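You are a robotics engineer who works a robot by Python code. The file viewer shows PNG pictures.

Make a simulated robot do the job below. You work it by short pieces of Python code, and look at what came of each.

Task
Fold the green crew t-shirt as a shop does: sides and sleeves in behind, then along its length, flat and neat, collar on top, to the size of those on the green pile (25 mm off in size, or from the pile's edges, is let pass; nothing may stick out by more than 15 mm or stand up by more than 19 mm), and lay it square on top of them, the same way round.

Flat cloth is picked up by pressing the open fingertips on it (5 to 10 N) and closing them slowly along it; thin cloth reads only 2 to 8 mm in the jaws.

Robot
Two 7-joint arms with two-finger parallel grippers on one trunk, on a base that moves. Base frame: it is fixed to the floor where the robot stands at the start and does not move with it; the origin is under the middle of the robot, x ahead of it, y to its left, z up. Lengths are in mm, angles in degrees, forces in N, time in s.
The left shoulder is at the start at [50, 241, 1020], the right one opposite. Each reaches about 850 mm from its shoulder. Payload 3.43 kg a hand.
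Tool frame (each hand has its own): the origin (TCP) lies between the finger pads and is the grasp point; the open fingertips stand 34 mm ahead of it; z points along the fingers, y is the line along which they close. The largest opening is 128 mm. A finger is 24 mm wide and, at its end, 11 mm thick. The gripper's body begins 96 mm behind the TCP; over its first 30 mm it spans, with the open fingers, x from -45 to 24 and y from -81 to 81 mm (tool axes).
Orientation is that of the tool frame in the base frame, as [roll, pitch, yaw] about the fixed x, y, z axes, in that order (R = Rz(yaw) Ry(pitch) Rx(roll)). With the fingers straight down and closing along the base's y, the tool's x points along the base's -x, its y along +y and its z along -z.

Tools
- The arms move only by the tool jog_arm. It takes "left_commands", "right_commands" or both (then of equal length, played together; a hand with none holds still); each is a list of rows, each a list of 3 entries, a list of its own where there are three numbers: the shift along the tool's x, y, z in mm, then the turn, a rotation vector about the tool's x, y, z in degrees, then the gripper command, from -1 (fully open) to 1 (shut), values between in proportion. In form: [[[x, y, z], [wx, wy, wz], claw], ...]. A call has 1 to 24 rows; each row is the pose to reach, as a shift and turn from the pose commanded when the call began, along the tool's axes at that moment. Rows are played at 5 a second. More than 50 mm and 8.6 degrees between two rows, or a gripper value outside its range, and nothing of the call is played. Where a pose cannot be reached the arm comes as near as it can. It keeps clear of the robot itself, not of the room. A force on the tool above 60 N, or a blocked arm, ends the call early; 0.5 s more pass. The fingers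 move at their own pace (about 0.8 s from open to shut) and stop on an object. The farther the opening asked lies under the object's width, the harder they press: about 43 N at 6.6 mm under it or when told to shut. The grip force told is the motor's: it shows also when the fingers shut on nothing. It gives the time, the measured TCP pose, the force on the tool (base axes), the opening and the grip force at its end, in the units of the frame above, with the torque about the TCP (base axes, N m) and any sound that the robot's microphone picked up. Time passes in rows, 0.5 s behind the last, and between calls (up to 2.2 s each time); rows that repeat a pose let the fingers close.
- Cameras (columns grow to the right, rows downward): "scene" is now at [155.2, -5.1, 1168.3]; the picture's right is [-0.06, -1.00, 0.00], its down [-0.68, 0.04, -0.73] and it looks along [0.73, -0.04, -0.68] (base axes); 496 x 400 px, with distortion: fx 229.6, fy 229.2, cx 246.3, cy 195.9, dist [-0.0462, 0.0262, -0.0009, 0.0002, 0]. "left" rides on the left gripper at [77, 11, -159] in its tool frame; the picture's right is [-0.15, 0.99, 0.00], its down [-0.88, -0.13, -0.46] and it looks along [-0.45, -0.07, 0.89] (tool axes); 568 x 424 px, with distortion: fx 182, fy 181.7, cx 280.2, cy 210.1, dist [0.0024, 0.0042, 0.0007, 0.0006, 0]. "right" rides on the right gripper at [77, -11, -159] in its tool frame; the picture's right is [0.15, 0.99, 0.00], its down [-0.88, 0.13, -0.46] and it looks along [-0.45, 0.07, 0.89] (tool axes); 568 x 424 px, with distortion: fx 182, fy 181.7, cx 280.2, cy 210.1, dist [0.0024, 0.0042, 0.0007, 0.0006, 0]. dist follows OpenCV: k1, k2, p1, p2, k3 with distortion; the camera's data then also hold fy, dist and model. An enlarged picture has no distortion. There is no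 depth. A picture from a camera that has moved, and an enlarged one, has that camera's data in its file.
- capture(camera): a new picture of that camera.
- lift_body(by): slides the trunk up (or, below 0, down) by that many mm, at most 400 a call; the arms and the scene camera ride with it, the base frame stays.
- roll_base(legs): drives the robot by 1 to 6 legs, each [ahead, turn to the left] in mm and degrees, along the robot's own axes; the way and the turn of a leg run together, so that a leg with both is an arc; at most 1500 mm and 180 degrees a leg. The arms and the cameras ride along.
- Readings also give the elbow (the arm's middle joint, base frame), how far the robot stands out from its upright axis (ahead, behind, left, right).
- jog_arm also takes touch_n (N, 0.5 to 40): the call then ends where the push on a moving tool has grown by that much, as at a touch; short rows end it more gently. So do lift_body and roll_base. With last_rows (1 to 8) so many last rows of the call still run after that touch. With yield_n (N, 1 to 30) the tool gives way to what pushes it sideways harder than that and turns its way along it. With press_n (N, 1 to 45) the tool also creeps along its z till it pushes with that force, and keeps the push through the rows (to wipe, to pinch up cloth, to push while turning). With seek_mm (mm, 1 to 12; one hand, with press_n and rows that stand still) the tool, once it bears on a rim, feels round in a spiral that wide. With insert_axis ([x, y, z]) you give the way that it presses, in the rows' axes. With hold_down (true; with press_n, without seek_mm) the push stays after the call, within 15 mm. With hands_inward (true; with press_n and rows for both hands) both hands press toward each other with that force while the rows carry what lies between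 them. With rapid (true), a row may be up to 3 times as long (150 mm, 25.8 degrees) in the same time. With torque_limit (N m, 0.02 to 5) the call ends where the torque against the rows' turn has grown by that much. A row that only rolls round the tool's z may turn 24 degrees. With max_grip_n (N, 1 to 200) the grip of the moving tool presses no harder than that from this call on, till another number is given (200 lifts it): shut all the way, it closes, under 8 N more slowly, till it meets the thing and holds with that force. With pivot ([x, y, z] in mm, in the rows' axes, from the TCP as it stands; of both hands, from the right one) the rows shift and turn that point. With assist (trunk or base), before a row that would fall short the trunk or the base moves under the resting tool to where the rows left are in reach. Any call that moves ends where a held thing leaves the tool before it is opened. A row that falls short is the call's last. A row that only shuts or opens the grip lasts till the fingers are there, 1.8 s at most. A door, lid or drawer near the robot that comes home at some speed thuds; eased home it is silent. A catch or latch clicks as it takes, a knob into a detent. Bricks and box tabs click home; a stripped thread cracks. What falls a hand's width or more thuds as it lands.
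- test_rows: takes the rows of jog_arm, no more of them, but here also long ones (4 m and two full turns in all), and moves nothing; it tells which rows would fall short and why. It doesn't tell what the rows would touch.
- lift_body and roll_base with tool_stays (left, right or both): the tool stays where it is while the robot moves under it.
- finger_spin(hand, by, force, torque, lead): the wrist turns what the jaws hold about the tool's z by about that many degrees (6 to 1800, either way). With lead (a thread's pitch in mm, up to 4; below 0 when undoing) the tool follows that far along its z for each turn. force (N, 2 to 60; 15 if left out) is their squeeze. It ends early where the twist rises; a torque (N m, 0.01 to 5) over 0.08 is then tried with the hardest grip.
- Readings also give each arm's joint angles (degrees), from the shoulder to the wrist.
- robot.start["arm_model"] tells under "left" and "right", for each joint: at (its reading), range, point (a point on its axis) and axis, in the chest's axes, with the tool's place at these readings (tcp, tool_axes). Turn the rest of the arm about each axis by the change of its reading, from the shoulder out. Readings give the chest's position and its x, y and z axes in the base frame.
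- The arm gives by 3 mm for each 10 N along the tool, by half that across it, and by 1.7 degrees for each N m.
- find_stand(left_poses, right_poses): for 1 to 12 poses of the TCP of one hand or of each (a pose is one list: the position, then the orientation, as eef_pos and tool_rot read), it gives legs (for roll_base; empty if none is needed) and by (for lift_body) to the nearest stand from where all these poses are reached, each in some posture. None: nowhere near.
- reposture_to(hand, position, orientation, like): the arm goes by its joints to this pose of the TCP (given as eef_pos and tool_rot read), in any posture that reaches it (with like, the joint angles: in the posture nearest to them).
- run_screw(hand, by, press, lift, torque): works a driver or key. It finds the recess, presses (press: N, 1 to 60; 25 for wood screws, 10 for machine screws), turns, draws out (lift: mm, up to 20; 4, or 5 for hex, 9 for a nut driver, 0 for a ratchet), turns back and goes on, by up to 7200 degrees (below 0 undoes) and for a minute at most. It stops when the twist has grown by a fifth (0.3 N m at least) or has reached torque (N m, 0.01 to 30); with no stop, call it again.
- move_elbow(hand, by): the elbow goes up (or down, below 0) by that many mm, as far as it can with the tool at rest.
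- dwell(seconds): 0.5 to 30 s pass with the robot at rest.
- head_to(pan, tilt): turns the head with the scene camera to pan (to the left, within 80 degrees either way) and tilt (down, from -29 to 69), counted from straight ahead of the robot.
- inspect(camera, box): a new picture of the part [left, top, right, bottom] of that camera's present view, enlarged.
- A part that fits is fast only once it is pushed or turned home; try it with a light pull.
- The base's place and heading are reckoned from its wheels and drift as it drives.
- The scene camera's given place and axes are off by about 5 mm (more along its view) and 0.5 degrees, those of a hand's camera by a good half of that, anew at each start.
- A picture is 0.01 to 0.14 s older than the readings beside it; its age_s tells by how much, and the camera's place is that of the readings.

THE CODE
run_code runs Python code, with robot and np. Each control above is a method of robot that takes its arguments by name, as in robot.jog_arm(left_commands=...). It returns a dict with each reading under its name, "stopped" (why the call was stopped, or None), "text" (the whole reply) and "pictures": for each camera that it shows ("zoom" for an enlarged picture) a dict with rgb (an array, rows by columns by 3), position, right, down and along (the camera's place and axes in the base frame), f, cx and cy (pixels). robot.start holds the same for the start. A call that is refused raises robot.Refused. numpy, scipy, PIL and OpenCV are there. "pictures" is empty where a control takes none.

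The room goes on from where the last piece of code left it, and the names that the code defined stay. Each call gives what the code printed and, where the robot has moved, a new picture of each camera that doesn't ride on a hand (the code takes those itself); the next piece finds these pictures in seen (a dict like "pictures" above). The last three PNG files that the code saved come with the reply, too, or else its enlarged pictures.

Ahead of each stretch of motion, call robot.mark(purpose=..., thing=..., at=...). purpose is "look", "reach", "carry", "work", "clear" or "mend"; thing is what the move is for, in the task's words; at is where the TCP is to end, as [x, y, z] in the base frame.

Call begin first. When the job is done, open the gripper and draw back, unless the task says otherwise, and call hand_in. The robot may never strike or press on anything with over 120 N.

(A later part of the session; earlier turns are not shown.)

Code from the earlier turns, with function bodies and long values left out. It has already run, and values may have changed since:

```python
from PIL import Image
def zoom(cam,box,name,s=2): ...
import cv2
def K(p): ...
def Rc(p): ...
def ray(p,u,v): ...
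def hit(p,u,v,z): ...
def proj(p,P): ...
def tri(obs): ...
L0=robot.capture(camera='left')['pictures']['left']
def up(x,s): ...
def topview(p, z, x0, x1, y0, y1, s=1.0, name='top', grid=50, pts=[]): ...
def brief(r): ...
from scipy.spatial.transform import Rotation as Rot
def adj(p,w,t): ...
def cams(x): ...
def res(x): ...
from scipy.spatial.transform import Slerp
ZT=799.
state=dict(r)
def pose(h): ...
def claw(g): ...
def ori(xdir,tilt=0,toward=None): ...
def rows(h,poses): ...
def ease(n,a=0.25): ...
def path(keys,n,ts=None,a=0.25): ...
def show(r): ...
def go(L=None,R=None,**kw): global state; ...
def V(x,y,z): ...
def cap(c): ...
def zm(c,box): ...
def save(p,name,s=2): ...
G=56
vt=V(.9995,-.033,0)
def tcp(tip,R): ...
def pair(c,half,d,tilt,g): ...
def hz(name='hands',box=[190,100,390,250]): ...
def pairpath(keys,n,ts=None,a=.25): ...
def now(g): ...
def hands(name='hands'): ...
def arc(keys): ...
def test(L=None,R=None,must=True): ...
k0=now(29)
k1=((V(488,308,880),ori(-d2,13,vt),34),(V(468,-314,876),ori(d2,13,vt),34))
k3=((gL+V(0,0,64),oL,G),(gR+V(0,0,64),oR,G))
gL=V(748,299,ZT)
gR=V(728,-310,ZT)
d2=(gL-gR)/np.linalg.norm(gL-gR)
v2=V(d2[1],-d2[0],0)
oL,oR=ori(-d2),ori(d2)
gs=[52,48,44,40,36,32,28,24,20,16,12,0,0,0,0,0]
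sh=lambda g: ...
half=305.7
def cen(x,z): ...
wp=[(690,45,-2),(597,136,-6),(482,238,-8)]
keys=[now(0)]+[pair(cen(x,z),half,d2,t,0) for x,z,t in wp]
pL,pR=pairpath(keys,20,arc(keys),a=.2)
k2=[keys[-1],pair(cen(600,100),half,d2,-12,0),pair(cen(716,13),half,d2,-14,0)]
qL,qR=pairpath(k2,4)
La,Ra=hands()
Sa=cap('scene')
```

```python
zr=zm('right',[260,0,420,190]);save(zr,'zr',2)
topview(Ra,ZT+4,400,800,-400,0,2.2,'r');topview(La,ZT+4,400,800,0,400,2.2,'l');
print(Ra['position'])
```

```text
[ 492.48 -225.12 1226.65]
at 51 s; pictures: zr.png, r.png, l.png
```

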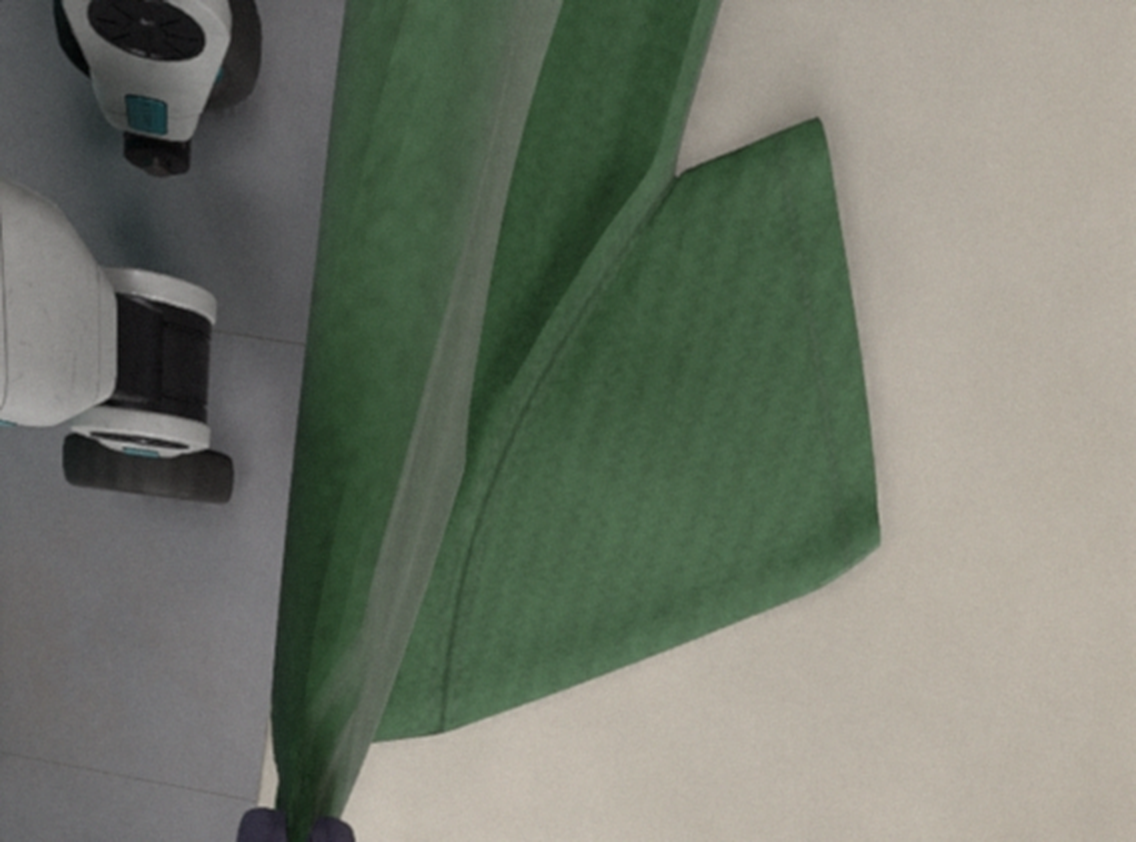

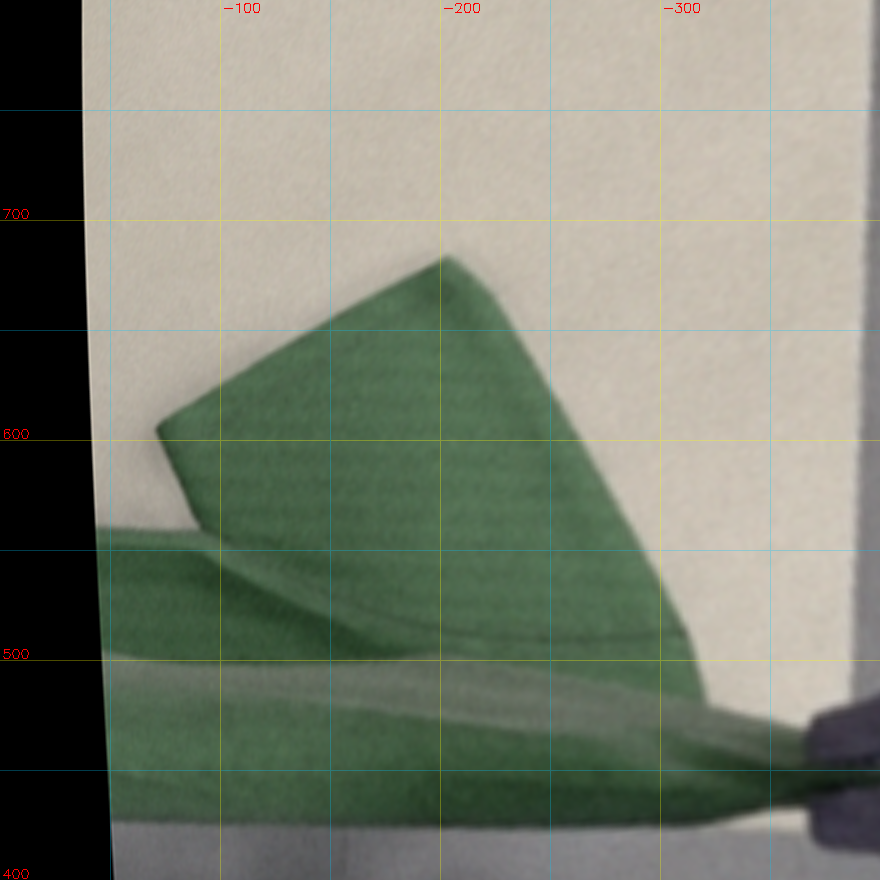

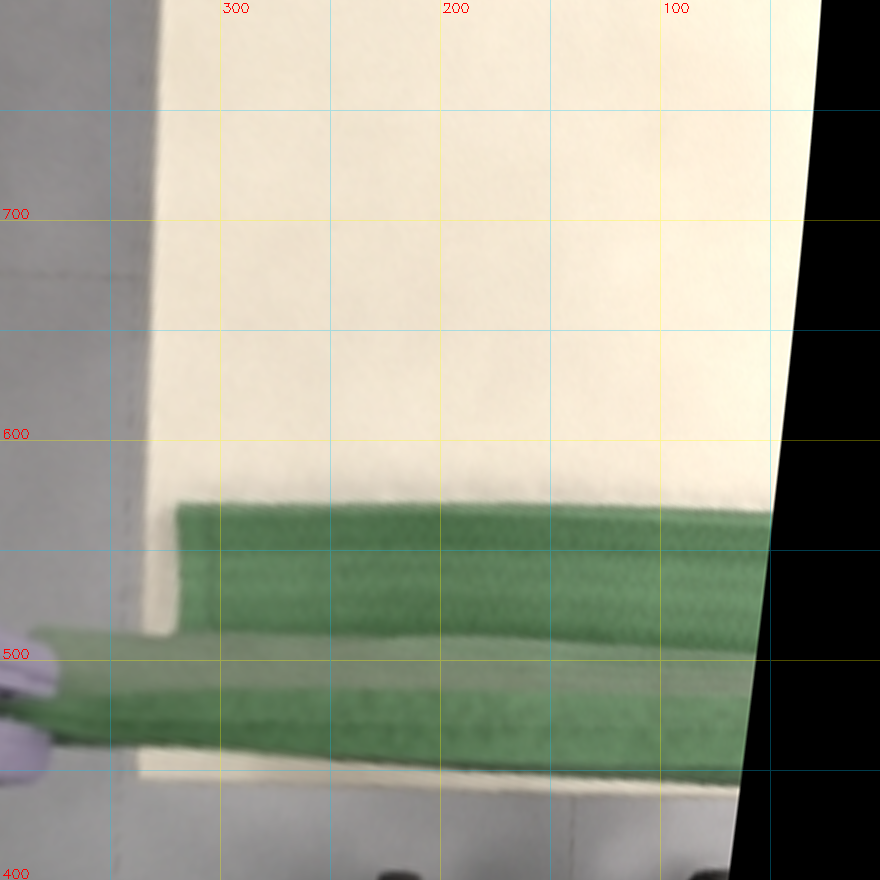

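```python
wp=[(489,229,-9),(536,211,-10),(621,99,-12),(660,80,-13),(715,13,-15)]
keys=[now(0)]+[pair(cen(x,z),half,d2,t,0) for x,z,t in wp]
pL,pR=pairpath(keys,24,arc(keys),a=.12)
test(pL,pR)
robot.mark(purpose='work',thing='green crew t-shirt, fold the far side under',at=keys[-1][0][0].round().tolist())
r=go(pL,pR)
La,Ra=hands()
Sa=zm('scene',[85,90,425,310]);save(Sa,'sc',2)
topview(Sa,ZT+10,400,850,-450,400,1.4);
```

```text
every row is in reach
t 56.2 stopped None
left [733.1, 299.9, 844.7] [164.9, 0.0, -92.1] F [-1.7, -2.0, 0.9] open 4.2 9.7 q [77.9, 10.3, -101.5, 11.0, -79.2, 90.8, -91.8] elb [503.0, 279.0, 1143.0]
right [714.0, -310.8, 845.7] [-165.2, 0.0, 88.1] F [-1.7, -0.5, 0.6] open 4.4 43.2 q [79.7, 25.2, -100.4, 36.9, -80.2, 88.1, -76.7] elb [488.0, -353.0, 1156.0]
{"left joints allow a turn about the tool's z of": [80.0, -260.0], "right joints allow a turn about the tool's z of": [250.0, -90.0], 'trunk travel left (down, up)': [-382.0, 19.0], 'robot x, y, heading': [151.9, 5.4, 0.1], 'stands out': [680.0, 280.0, 340.0, 420.0], 'chest position': [152.9, 0.7, 1211.1], 'head pan, tilt': [-0.1, 54.9], 'stops so far': 1}
at 56 s; pictures: scene, hands.png, sc.png, top.png
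```

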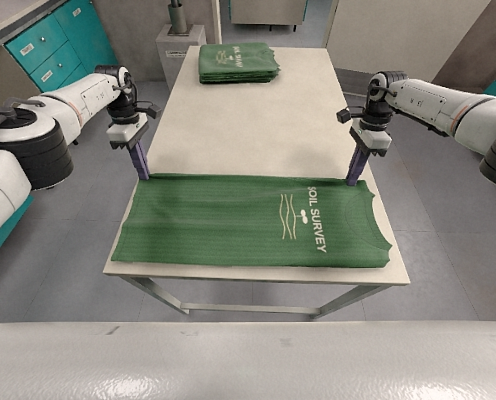

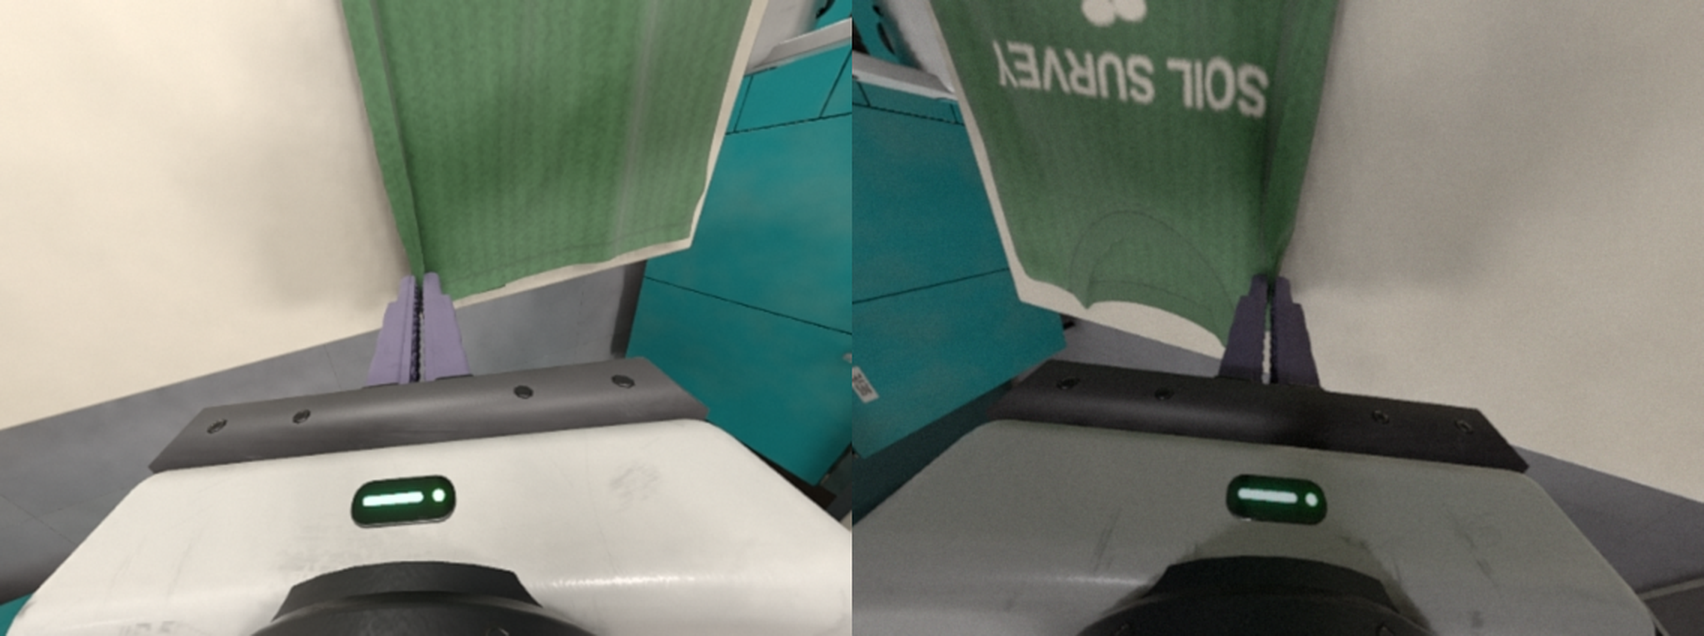

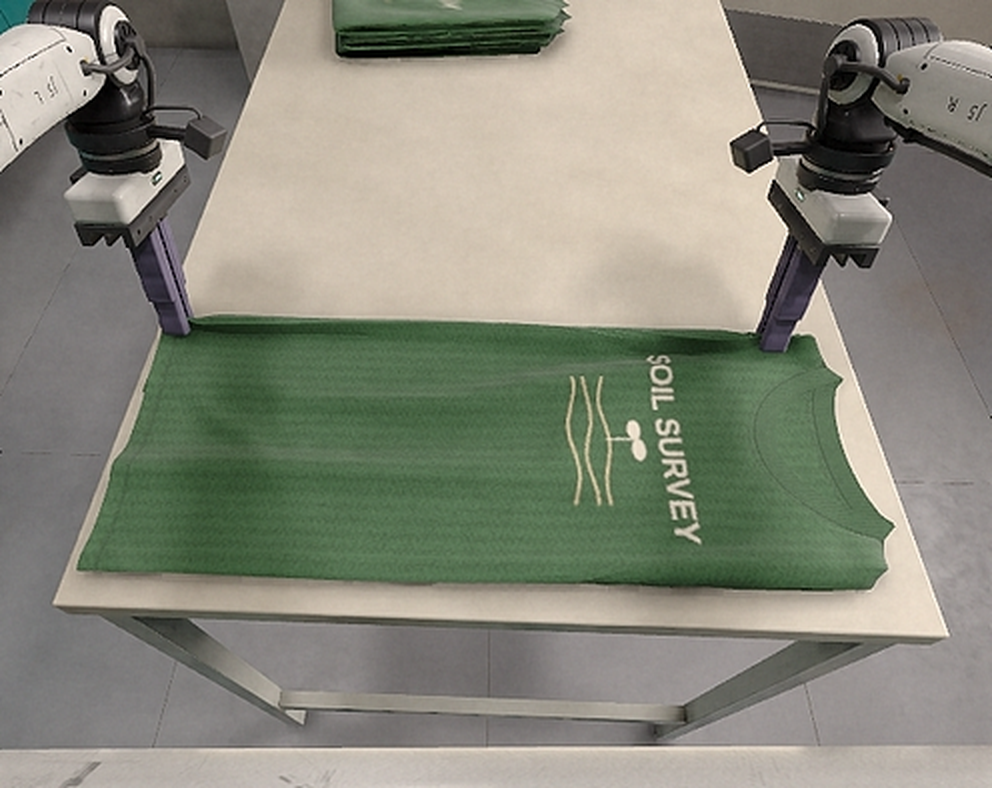

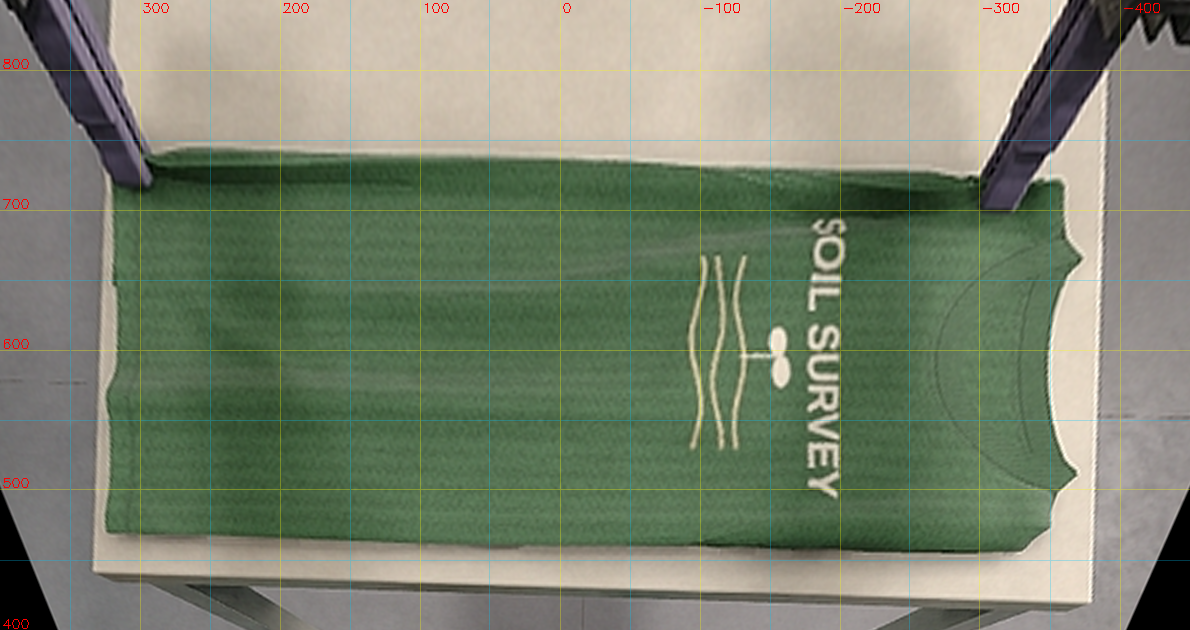

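```python
zs=zm('scene',[100,85,170,145]);im=zs['rgb'].copy()
p,R=pose('left')
for xx in (77,90,100,110,120):
    q=proj(zs,p+R.apply([xx,11,-165]))[0];cv2.circle(im,(int(q[0]),int(q[1])),2,(255,0,0),-1)
Image.fromarray(im).resize((992,788)).save('c.png')
mL=V(712,-8,ZT);mR=V(486,-1,ZT);w=(mL-mR)/np.linalg.norm(mL-mR)
k0=now(26)
k1=((k0[0][0]+V(8,0,45),ori(-d2,-6,v2),34),(k0[1][0]+V(8,0,45),ori(d2,-6,v2),34))
k3=((mL+V(0,0,75),ori(-w),70),(mR+V(0,0,75),ori(w),70))
k2=tuple(((a[0]*.4+b[0]*.6)+V(0,0,35),Slerp([0,1],Rot.concatenate([a[1],b[1]]))(.6),60) for a,b in zip(k1,k3))
pL,pR=pairpath([k0,k1,k2,k3],20,[0,.14,.66,1],a=.15)
test(pL,pR,False)
```

```text
every row is in reach
at 56 s; pictures: scene, c.png
```

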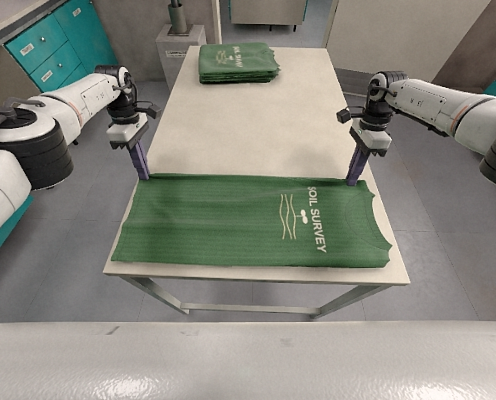

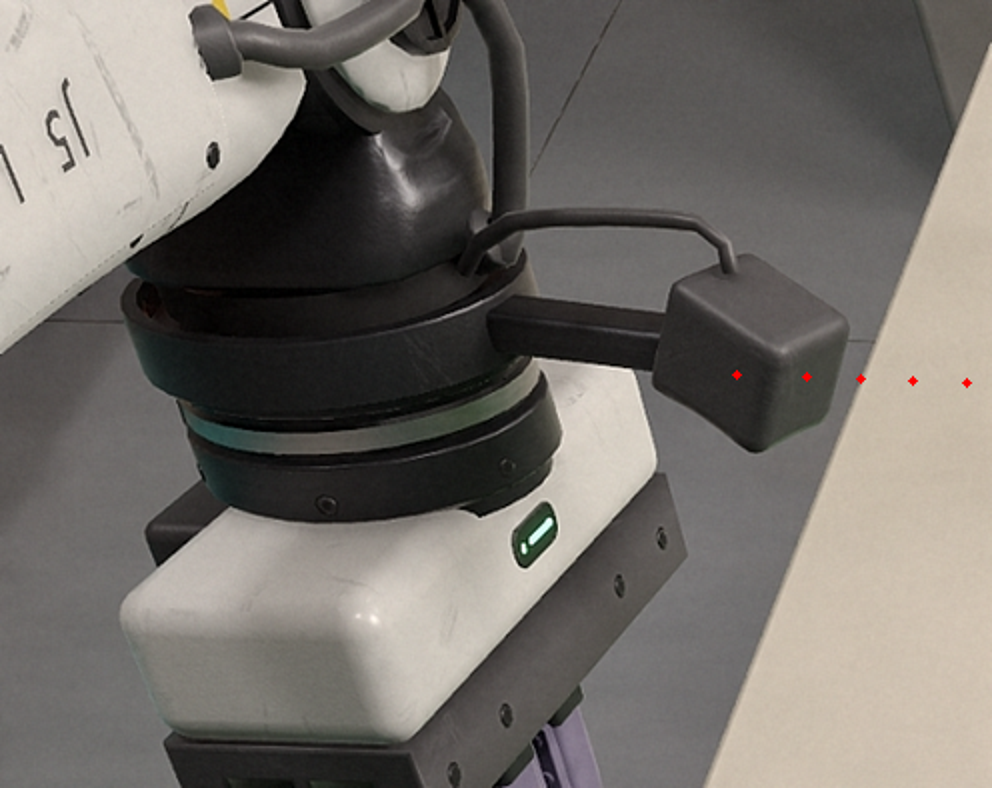

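```python
robot.mark(purpose='clear',thing='green crew t-shirt, far fold',at=k1[0][0].round().tolist())
k0=now(26)
k1=((k0[0][0]+V(4,-6,55),ori(-d2,-6,v2),36),(k0[1][0]+V(4,6,55),ori(d2,-6,v2),36))
pL,pR=pairpath([k0,k1],4)
pL=[k0[0]]*3+pL;pR=[k0[1]]*3+pR
test(pL,pR)
r=go(pL,pR)
La,Ra=hands()
Sa=zm('scene',[100,150,410,290]);save(Sa,'sc',3)
topview(Sa,ZT+10,400,850,-450,400,1.6);
```

```text
every row is in reach
t 58.7 stopped None
left [736.9, 295.0, 899.9] [173.9, 0.0, -91.8] F [-0.1, -0.1, -0.1] open 36.2 0.0 q [87.5, 29.7, -102.3, 51.2, -81.2, 83.8, -71.3] elb [480.0, 380.0, 1194.0]
right [717.9, -304.1, 901.0] [-174.0, 0.3, 88.2] F [-1.0, 0.1, 0.8] open 35.7 0.2 q [88.1, 36.0, -102.3, 60.3, -82.2, 83.2, -64.4] elb [467.0, -406.0, 1198.0]
{"left joints allow a turn about the tool's z of": [100.0, -240.0], "right joints allow a turn about the tool's z of": [240.0, -100.0], 'trunk travel left (down, up)': [-382.0, 19.0], 'robot x, y, heading': [151.9, 5.4, 0.1], 'stands out': [670.0, 280.0, 440.0, 470.0], 'chest position': [153.0, 0.7, 1210.8], 'head pan, tilt': [-0.1, 54.9], 'stops so far': 1}
at 59 s; pictures: scene, hands.png, sc.png, top.png
```

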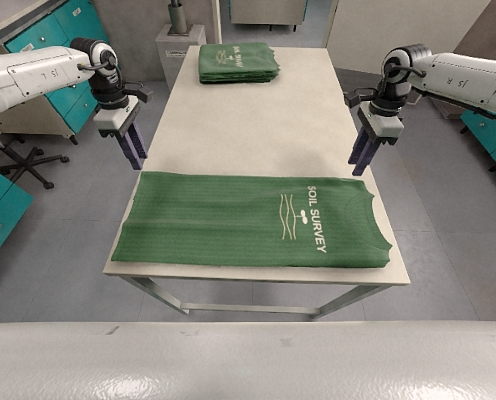

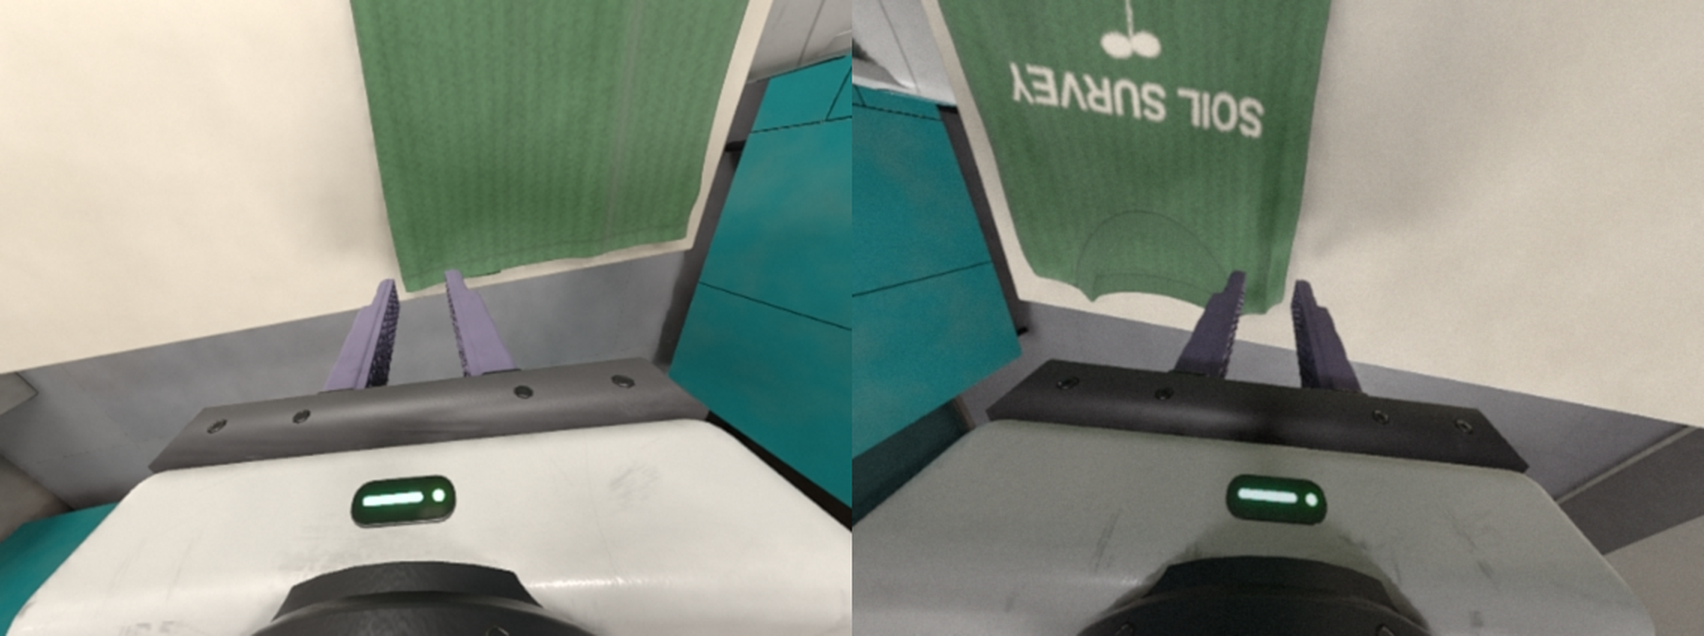

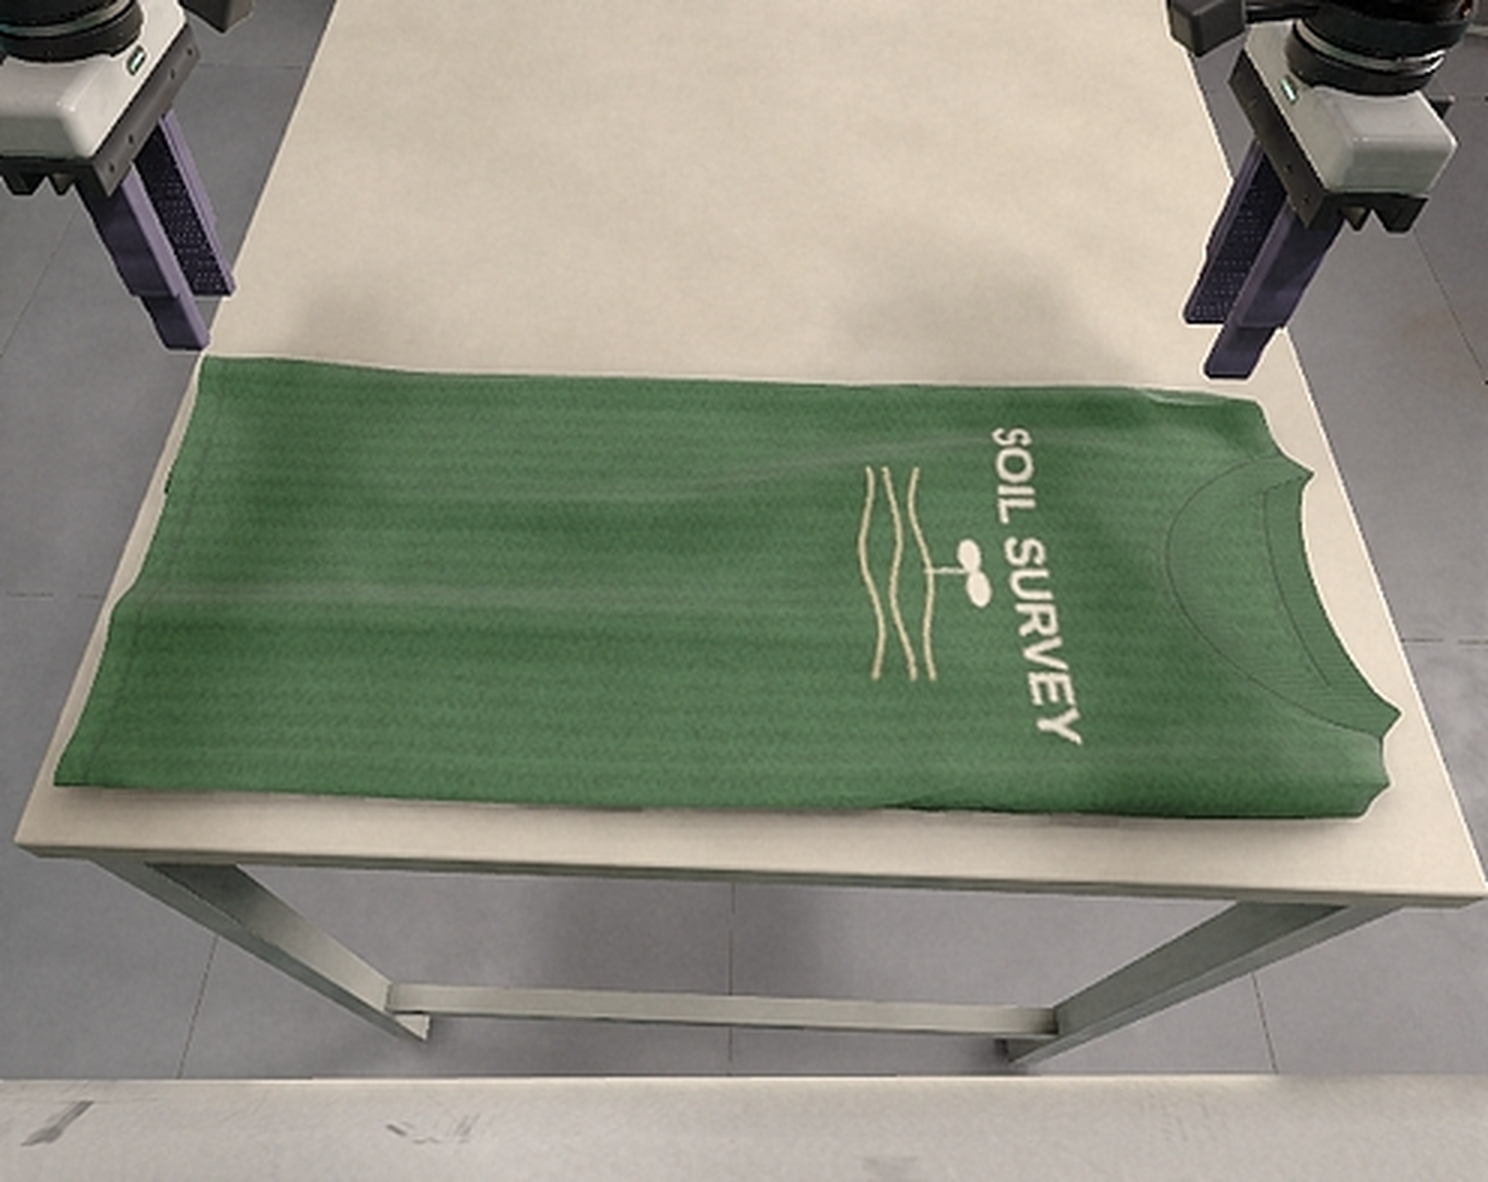

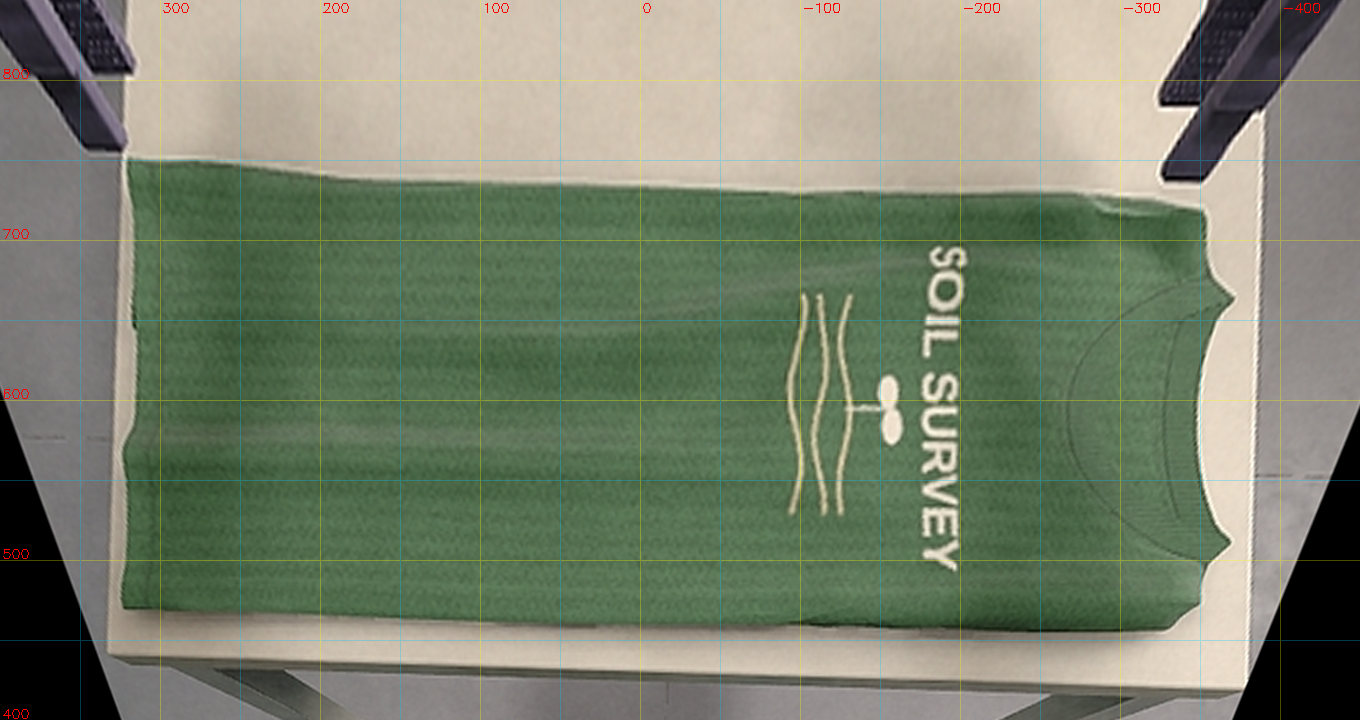

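```python
def floor(p,name):
    im=topview(p,0,-1800,2800,-2200,2200,0.2,None,0)
    for x in range(-1500,2800,500):
        r=int((2800-x)*.2);cv2.line(im,(0,r),(880,r),(255,255,0),1);cv2.putText(im,str(x),(2,r-2),0,.4,(255,0,0),1)
    for y in range(-2000,2200,500):
        c=int((2200-y)*.2);cv2.line(im,(c,0),(c,920),(255,255,0),1);cv2.putText(im,str(y),(c+2,12),0,.4,(255,0,0),1)
    Image.fromarray(im).save(name+'.png');return im
floor(La,'f1');floor(L0,'f2');floor(cap('scene'),'f3');
```

```text
at 59 s; pictures: f1.png, f2.png, f3.png
```

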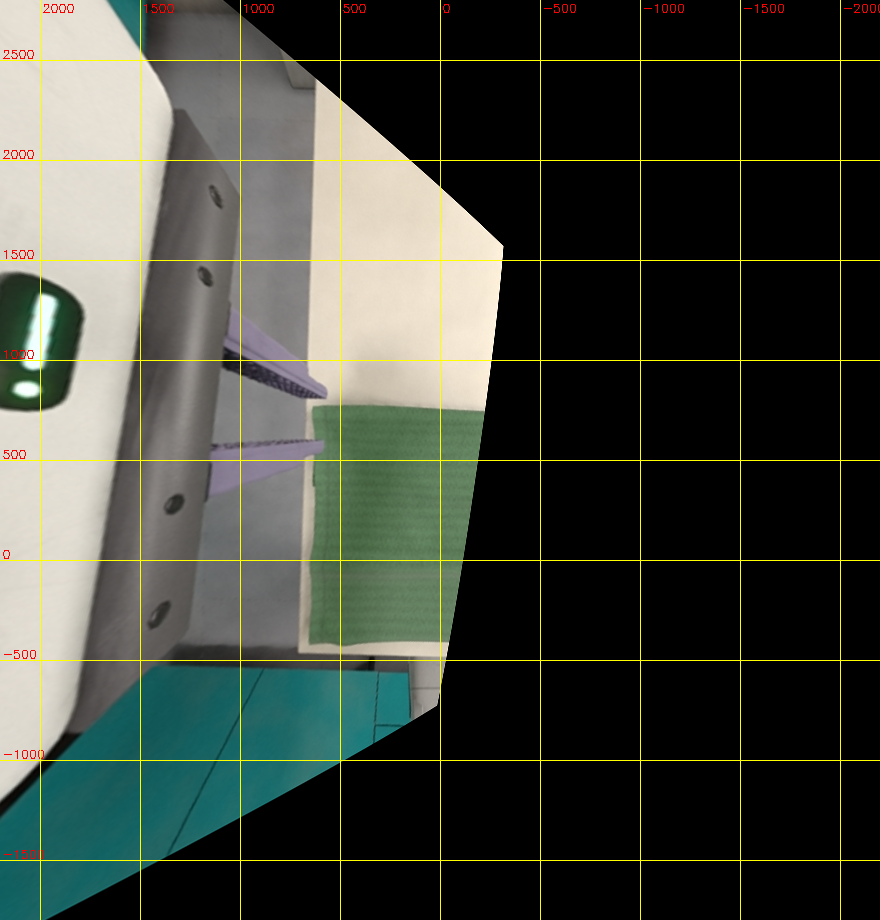

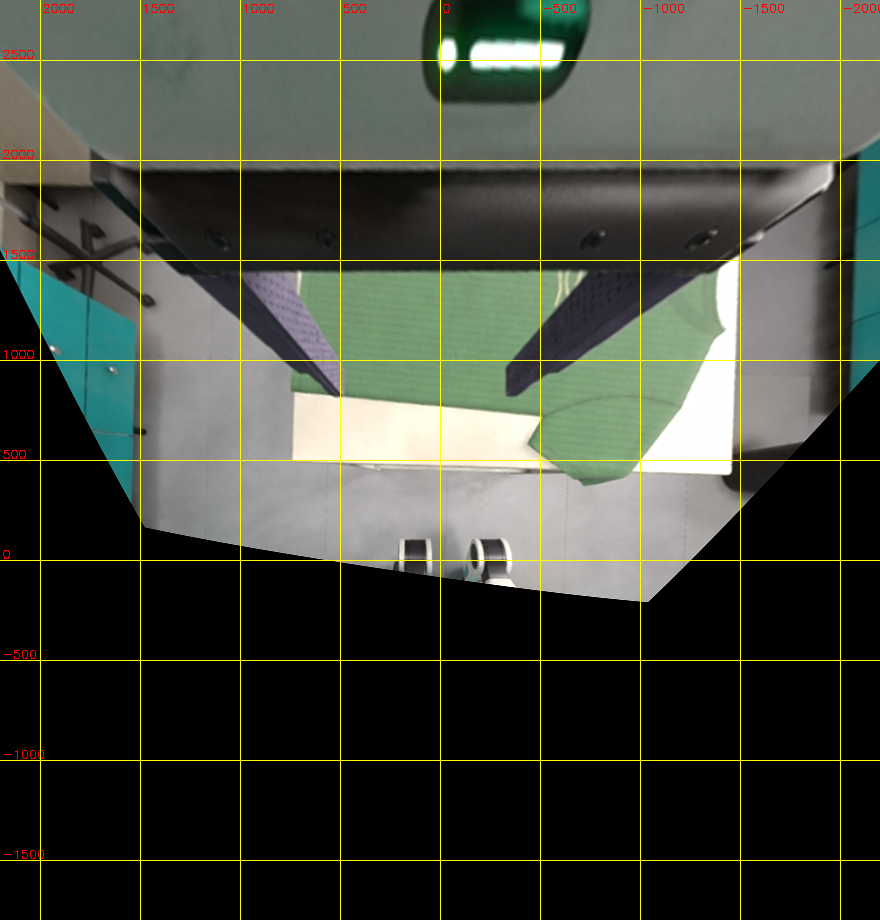

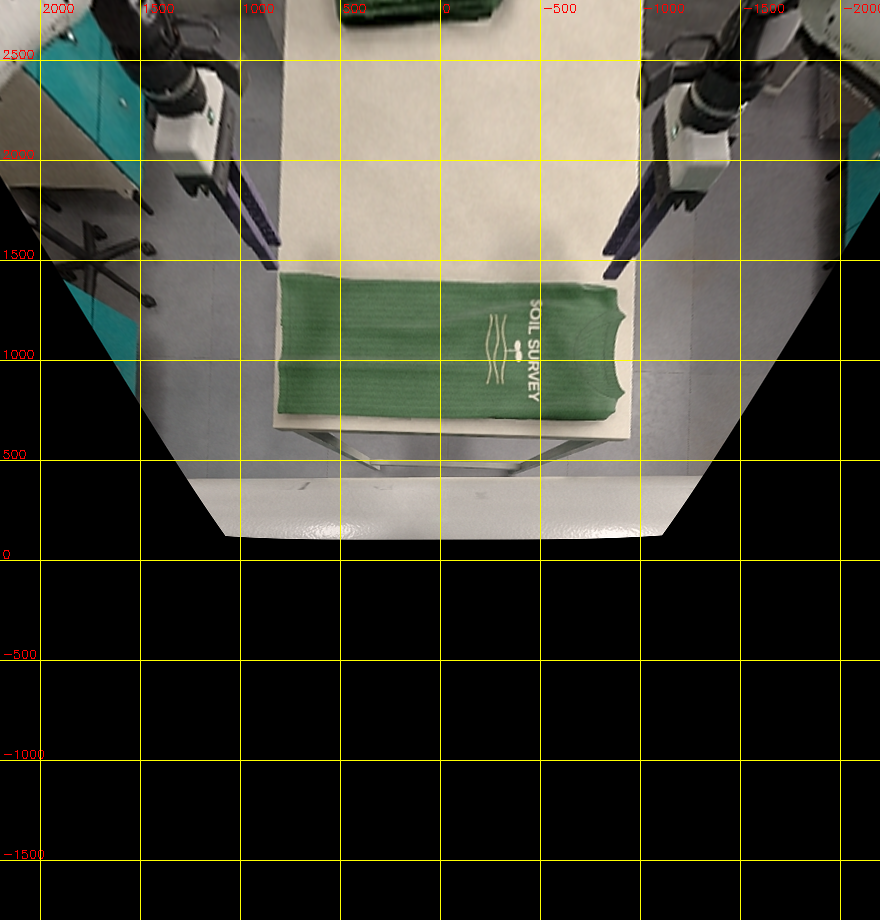

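```python
mL=V(709.5,-10.7,ZT);mR=V(483.5,-3.3,ZT);w=(mL-mR)/np.linalg.norm(mL-mR)
G3=66
k1=now(36)
k3=((mL+V(0,0,76),ori(-w),G3),(mR+V(0,0,76),ori(w),G3))
k2=tuple(((a[0]*.45+b[0]*.55)+V(dx,0,18),Slerp([0,1],Rot.concatenate([a[1],b[1]]))(.55),55) for a,b,dx in zip(k1,k3,(0,-30)))
pL,pR=pairpath([k1,k2,k3],17,[0,.55,1],a=.2)
test(pL,pR)
robot.mark(purpose='reach',thing='green crew t-shirt, cross fold line at both edges',at=(mL+V(0,0,40)).round().tolist())
r=go(pL,pR)
La,Ra=hands()
topview(La,ZT+10,420,800,-200,200,2,'l',pts=[mL,mR]);topview(Ra,ZT+10,420,800,-400,350,1.6,'r',pts=[mL,mR]);
```

```text
every row is in reach
t 62.7 stopped None
left [710.8, -11.3, 875.3] [-179.9, -0.1, 178.4] F [-1.8, 0.5, 1.7] open 66.1 0.0 q [83.9, -4.1, -101.6, 46.1, -86.5, 77.7, -131.5] elb [508.0, 202.0, 1174.0]
right [484.0, -3.4, 876.1] [-179.7, 0.0, -1.9] F [-0.9, -1.3, 0.0] open 66.6 0.0 q [86.0, 14.1, -104.8, 110.9, -99.5, 76.4, 100.7] elb [509.0, -296.0, 1184.0]
{"left joints allow a turn about the tool's z of": [40.0, -300.0], "right joints allow a turn about the tool's z of": [70.0, -270.0], 'trunk travel left (down, up)': [-382.0, 19.0], 'robot x, y, heading': [151.9, 5.4, 0.1], 'stands out': [610.0, 280.0, 300.0, 360.0], 'chest position': [153.0, 0.6, 1210.3], 'head pan, tilt': [-0.1, 54.9], 'stops so far': 1}
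at 63 s; pictures: scene, hands.png, l.png, r.png
```

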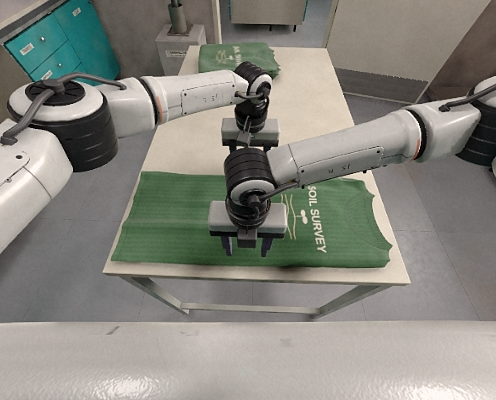

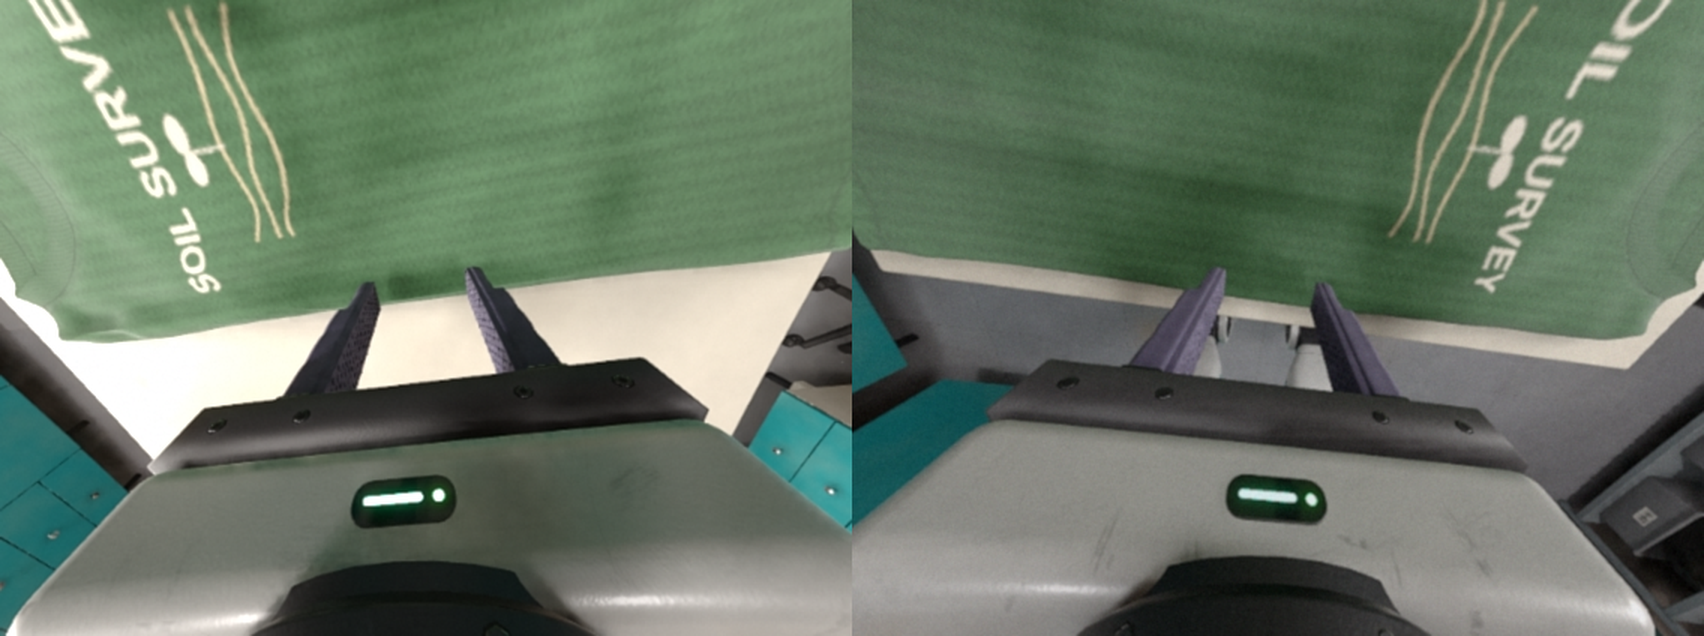

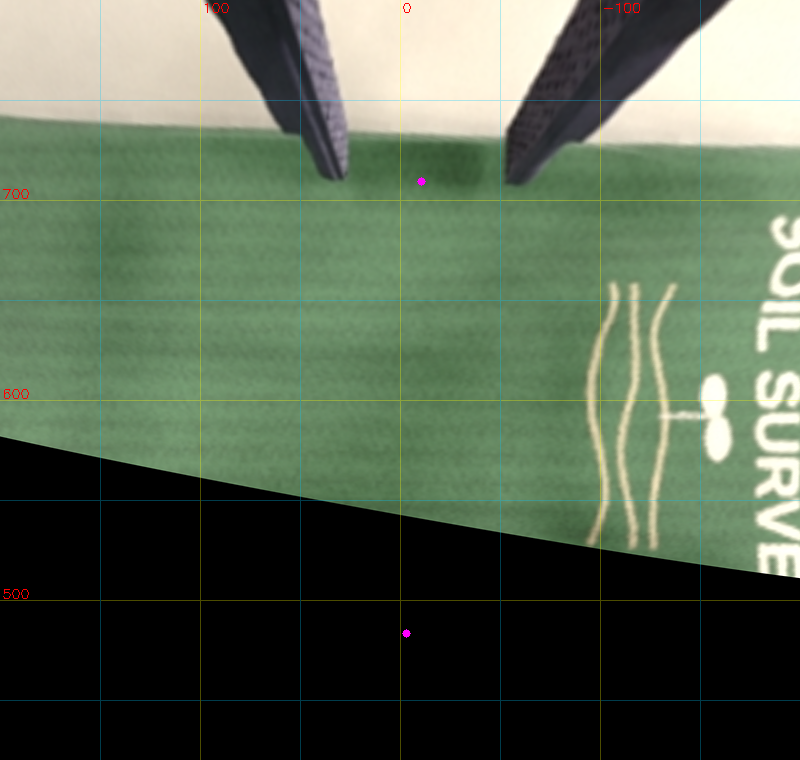

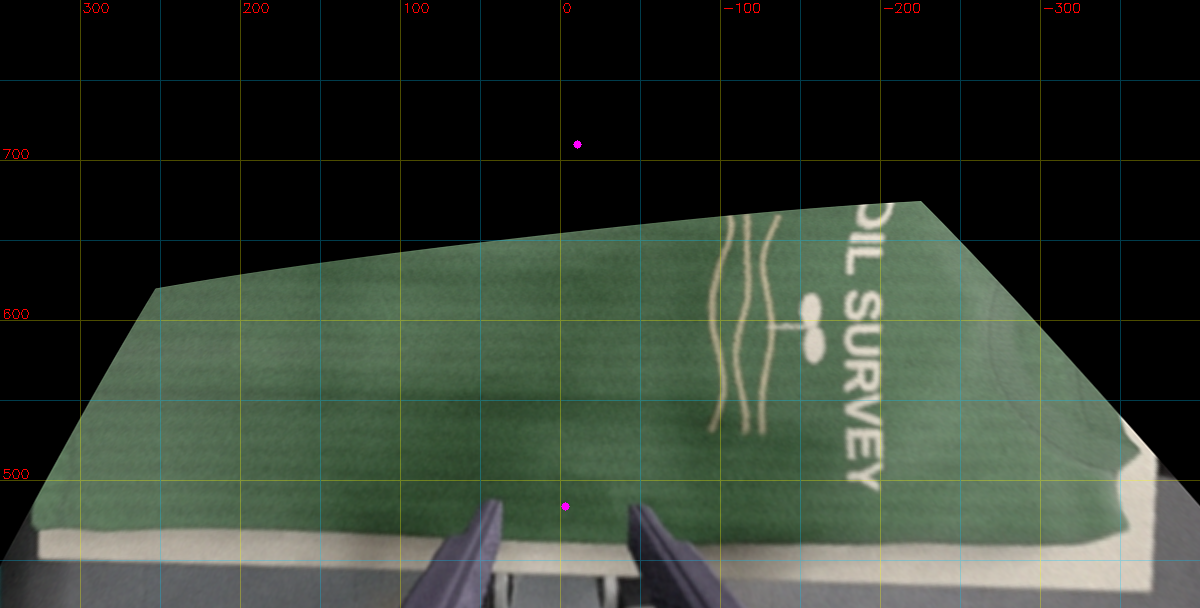

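```python
oL,oR=ori(-w),ori(w)
pL=path([(*pose('left'),G3),(mL+V(0,0,43),oL,G3)],3);pR=path([(*pose('right'),G3),(mR+V(1,0,43),oR,G3)],3)
r=go(pL+[pL[-1]]*6,pR+[pR[-1]]*6,press_n=8)
robot.mark(purpose='work',thing='green crew t-shirt, pinch the cross fold line',at=state['left_eef_pos'])
gs=[62,58,54,50,46,42,38,34,30,26,22,18,14,0,0,0,0,0]
# a tiny shift keeps the rows at their pace
r=go([(pose('left')[0]+w*0.05*(i+1),oL,g) for i,g in enumerate(gs)],[(pose('right')[0]-w*0.05*(i+1),oR,g) for i,g in enumerate(gs)],press_n=8)
hz()
hands('h2')
save(zm('scene',[170,180,330,300]),'sc',2)
```

```text
t 65.3 stopped None
left [709.5, -10.3, 838.2] [-179.9, 0.6, 178.0] F [-0.5, 0.4, 4.7] open 66.1 0.1 q [80.2, -5.0, -103.1, 43.6, -88.3, 74.0, -132.6] elb [503.9, 197.0, 1153.0]
right [484.2, -3.1, 838.9] [180.0, 0.1, -1.8] F [-0.1, -1.1, 6.8] open 65.5 0.1 q [82.1, 13.0, -107.9, 107.8, -103.7, 73.9, 99.9] elb [507.0, -289.9, 1162.0]
{"left joints allow a turn about the tool's z of": [40.0, -300.0], "right joints allow a turn about the tool's z of": [90.0, -270.0], 'trunk travel left (down, up)': [-382.0, 19.0], 'robot x, y, heading': [151.9, 5.3, 0.1], 'stands out': [600.0, 280.0, 300.0, 350.0], 'chest position': [152.4, 0.8, 1210.3], 'head pan, tilt': [-0.1, 54.9], 'stops so far': 1, 'left_mean force': [-1.23, -0.05, 2.23], 'right_mean force': [-0.62, -0.46, 7.64]}
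t 76.5 stopped None
left [710.6, -11.4, 838.0] [180.0, -0.2, 178.0] F [-2.4, 0.1, 8.2] open 8.0 22.1 q [79.8, -6.4, -102.8, 40.7, -87.7, 74.9, -134.4] elb [502.0, 189.0, 1152.0]
right [483.4, -3.0, 839.2] [180.0, -0.2, -1.7] F [0.4, -1.0, 8.1] open 8.3 17.8 q [82.0, 13.0, -107.8, 108.0, -104.0, 74.1, 100.2] elb [507.0, -289.9, 1162.0]
{"left joints allow a turn about the tool's z of": [30.0, -300.0], "right joints allow a turn about the tool's z of": [90.0, -270.0], 'trunk travel left (down, up)': [-382.0, 19.0], 'robot x, y, heading': [151.9, 5.4, 0.1], 'stands out': [610.0, 280.0, 300.0, 350.0], 'chest position': [151.9, 0.7, 1210.3], 'head pan, tilt': [-0.1, 54.9], 'stops so far': 1}
at 77 s; pictures: scene, hands.png, h2.png, sc.png
```

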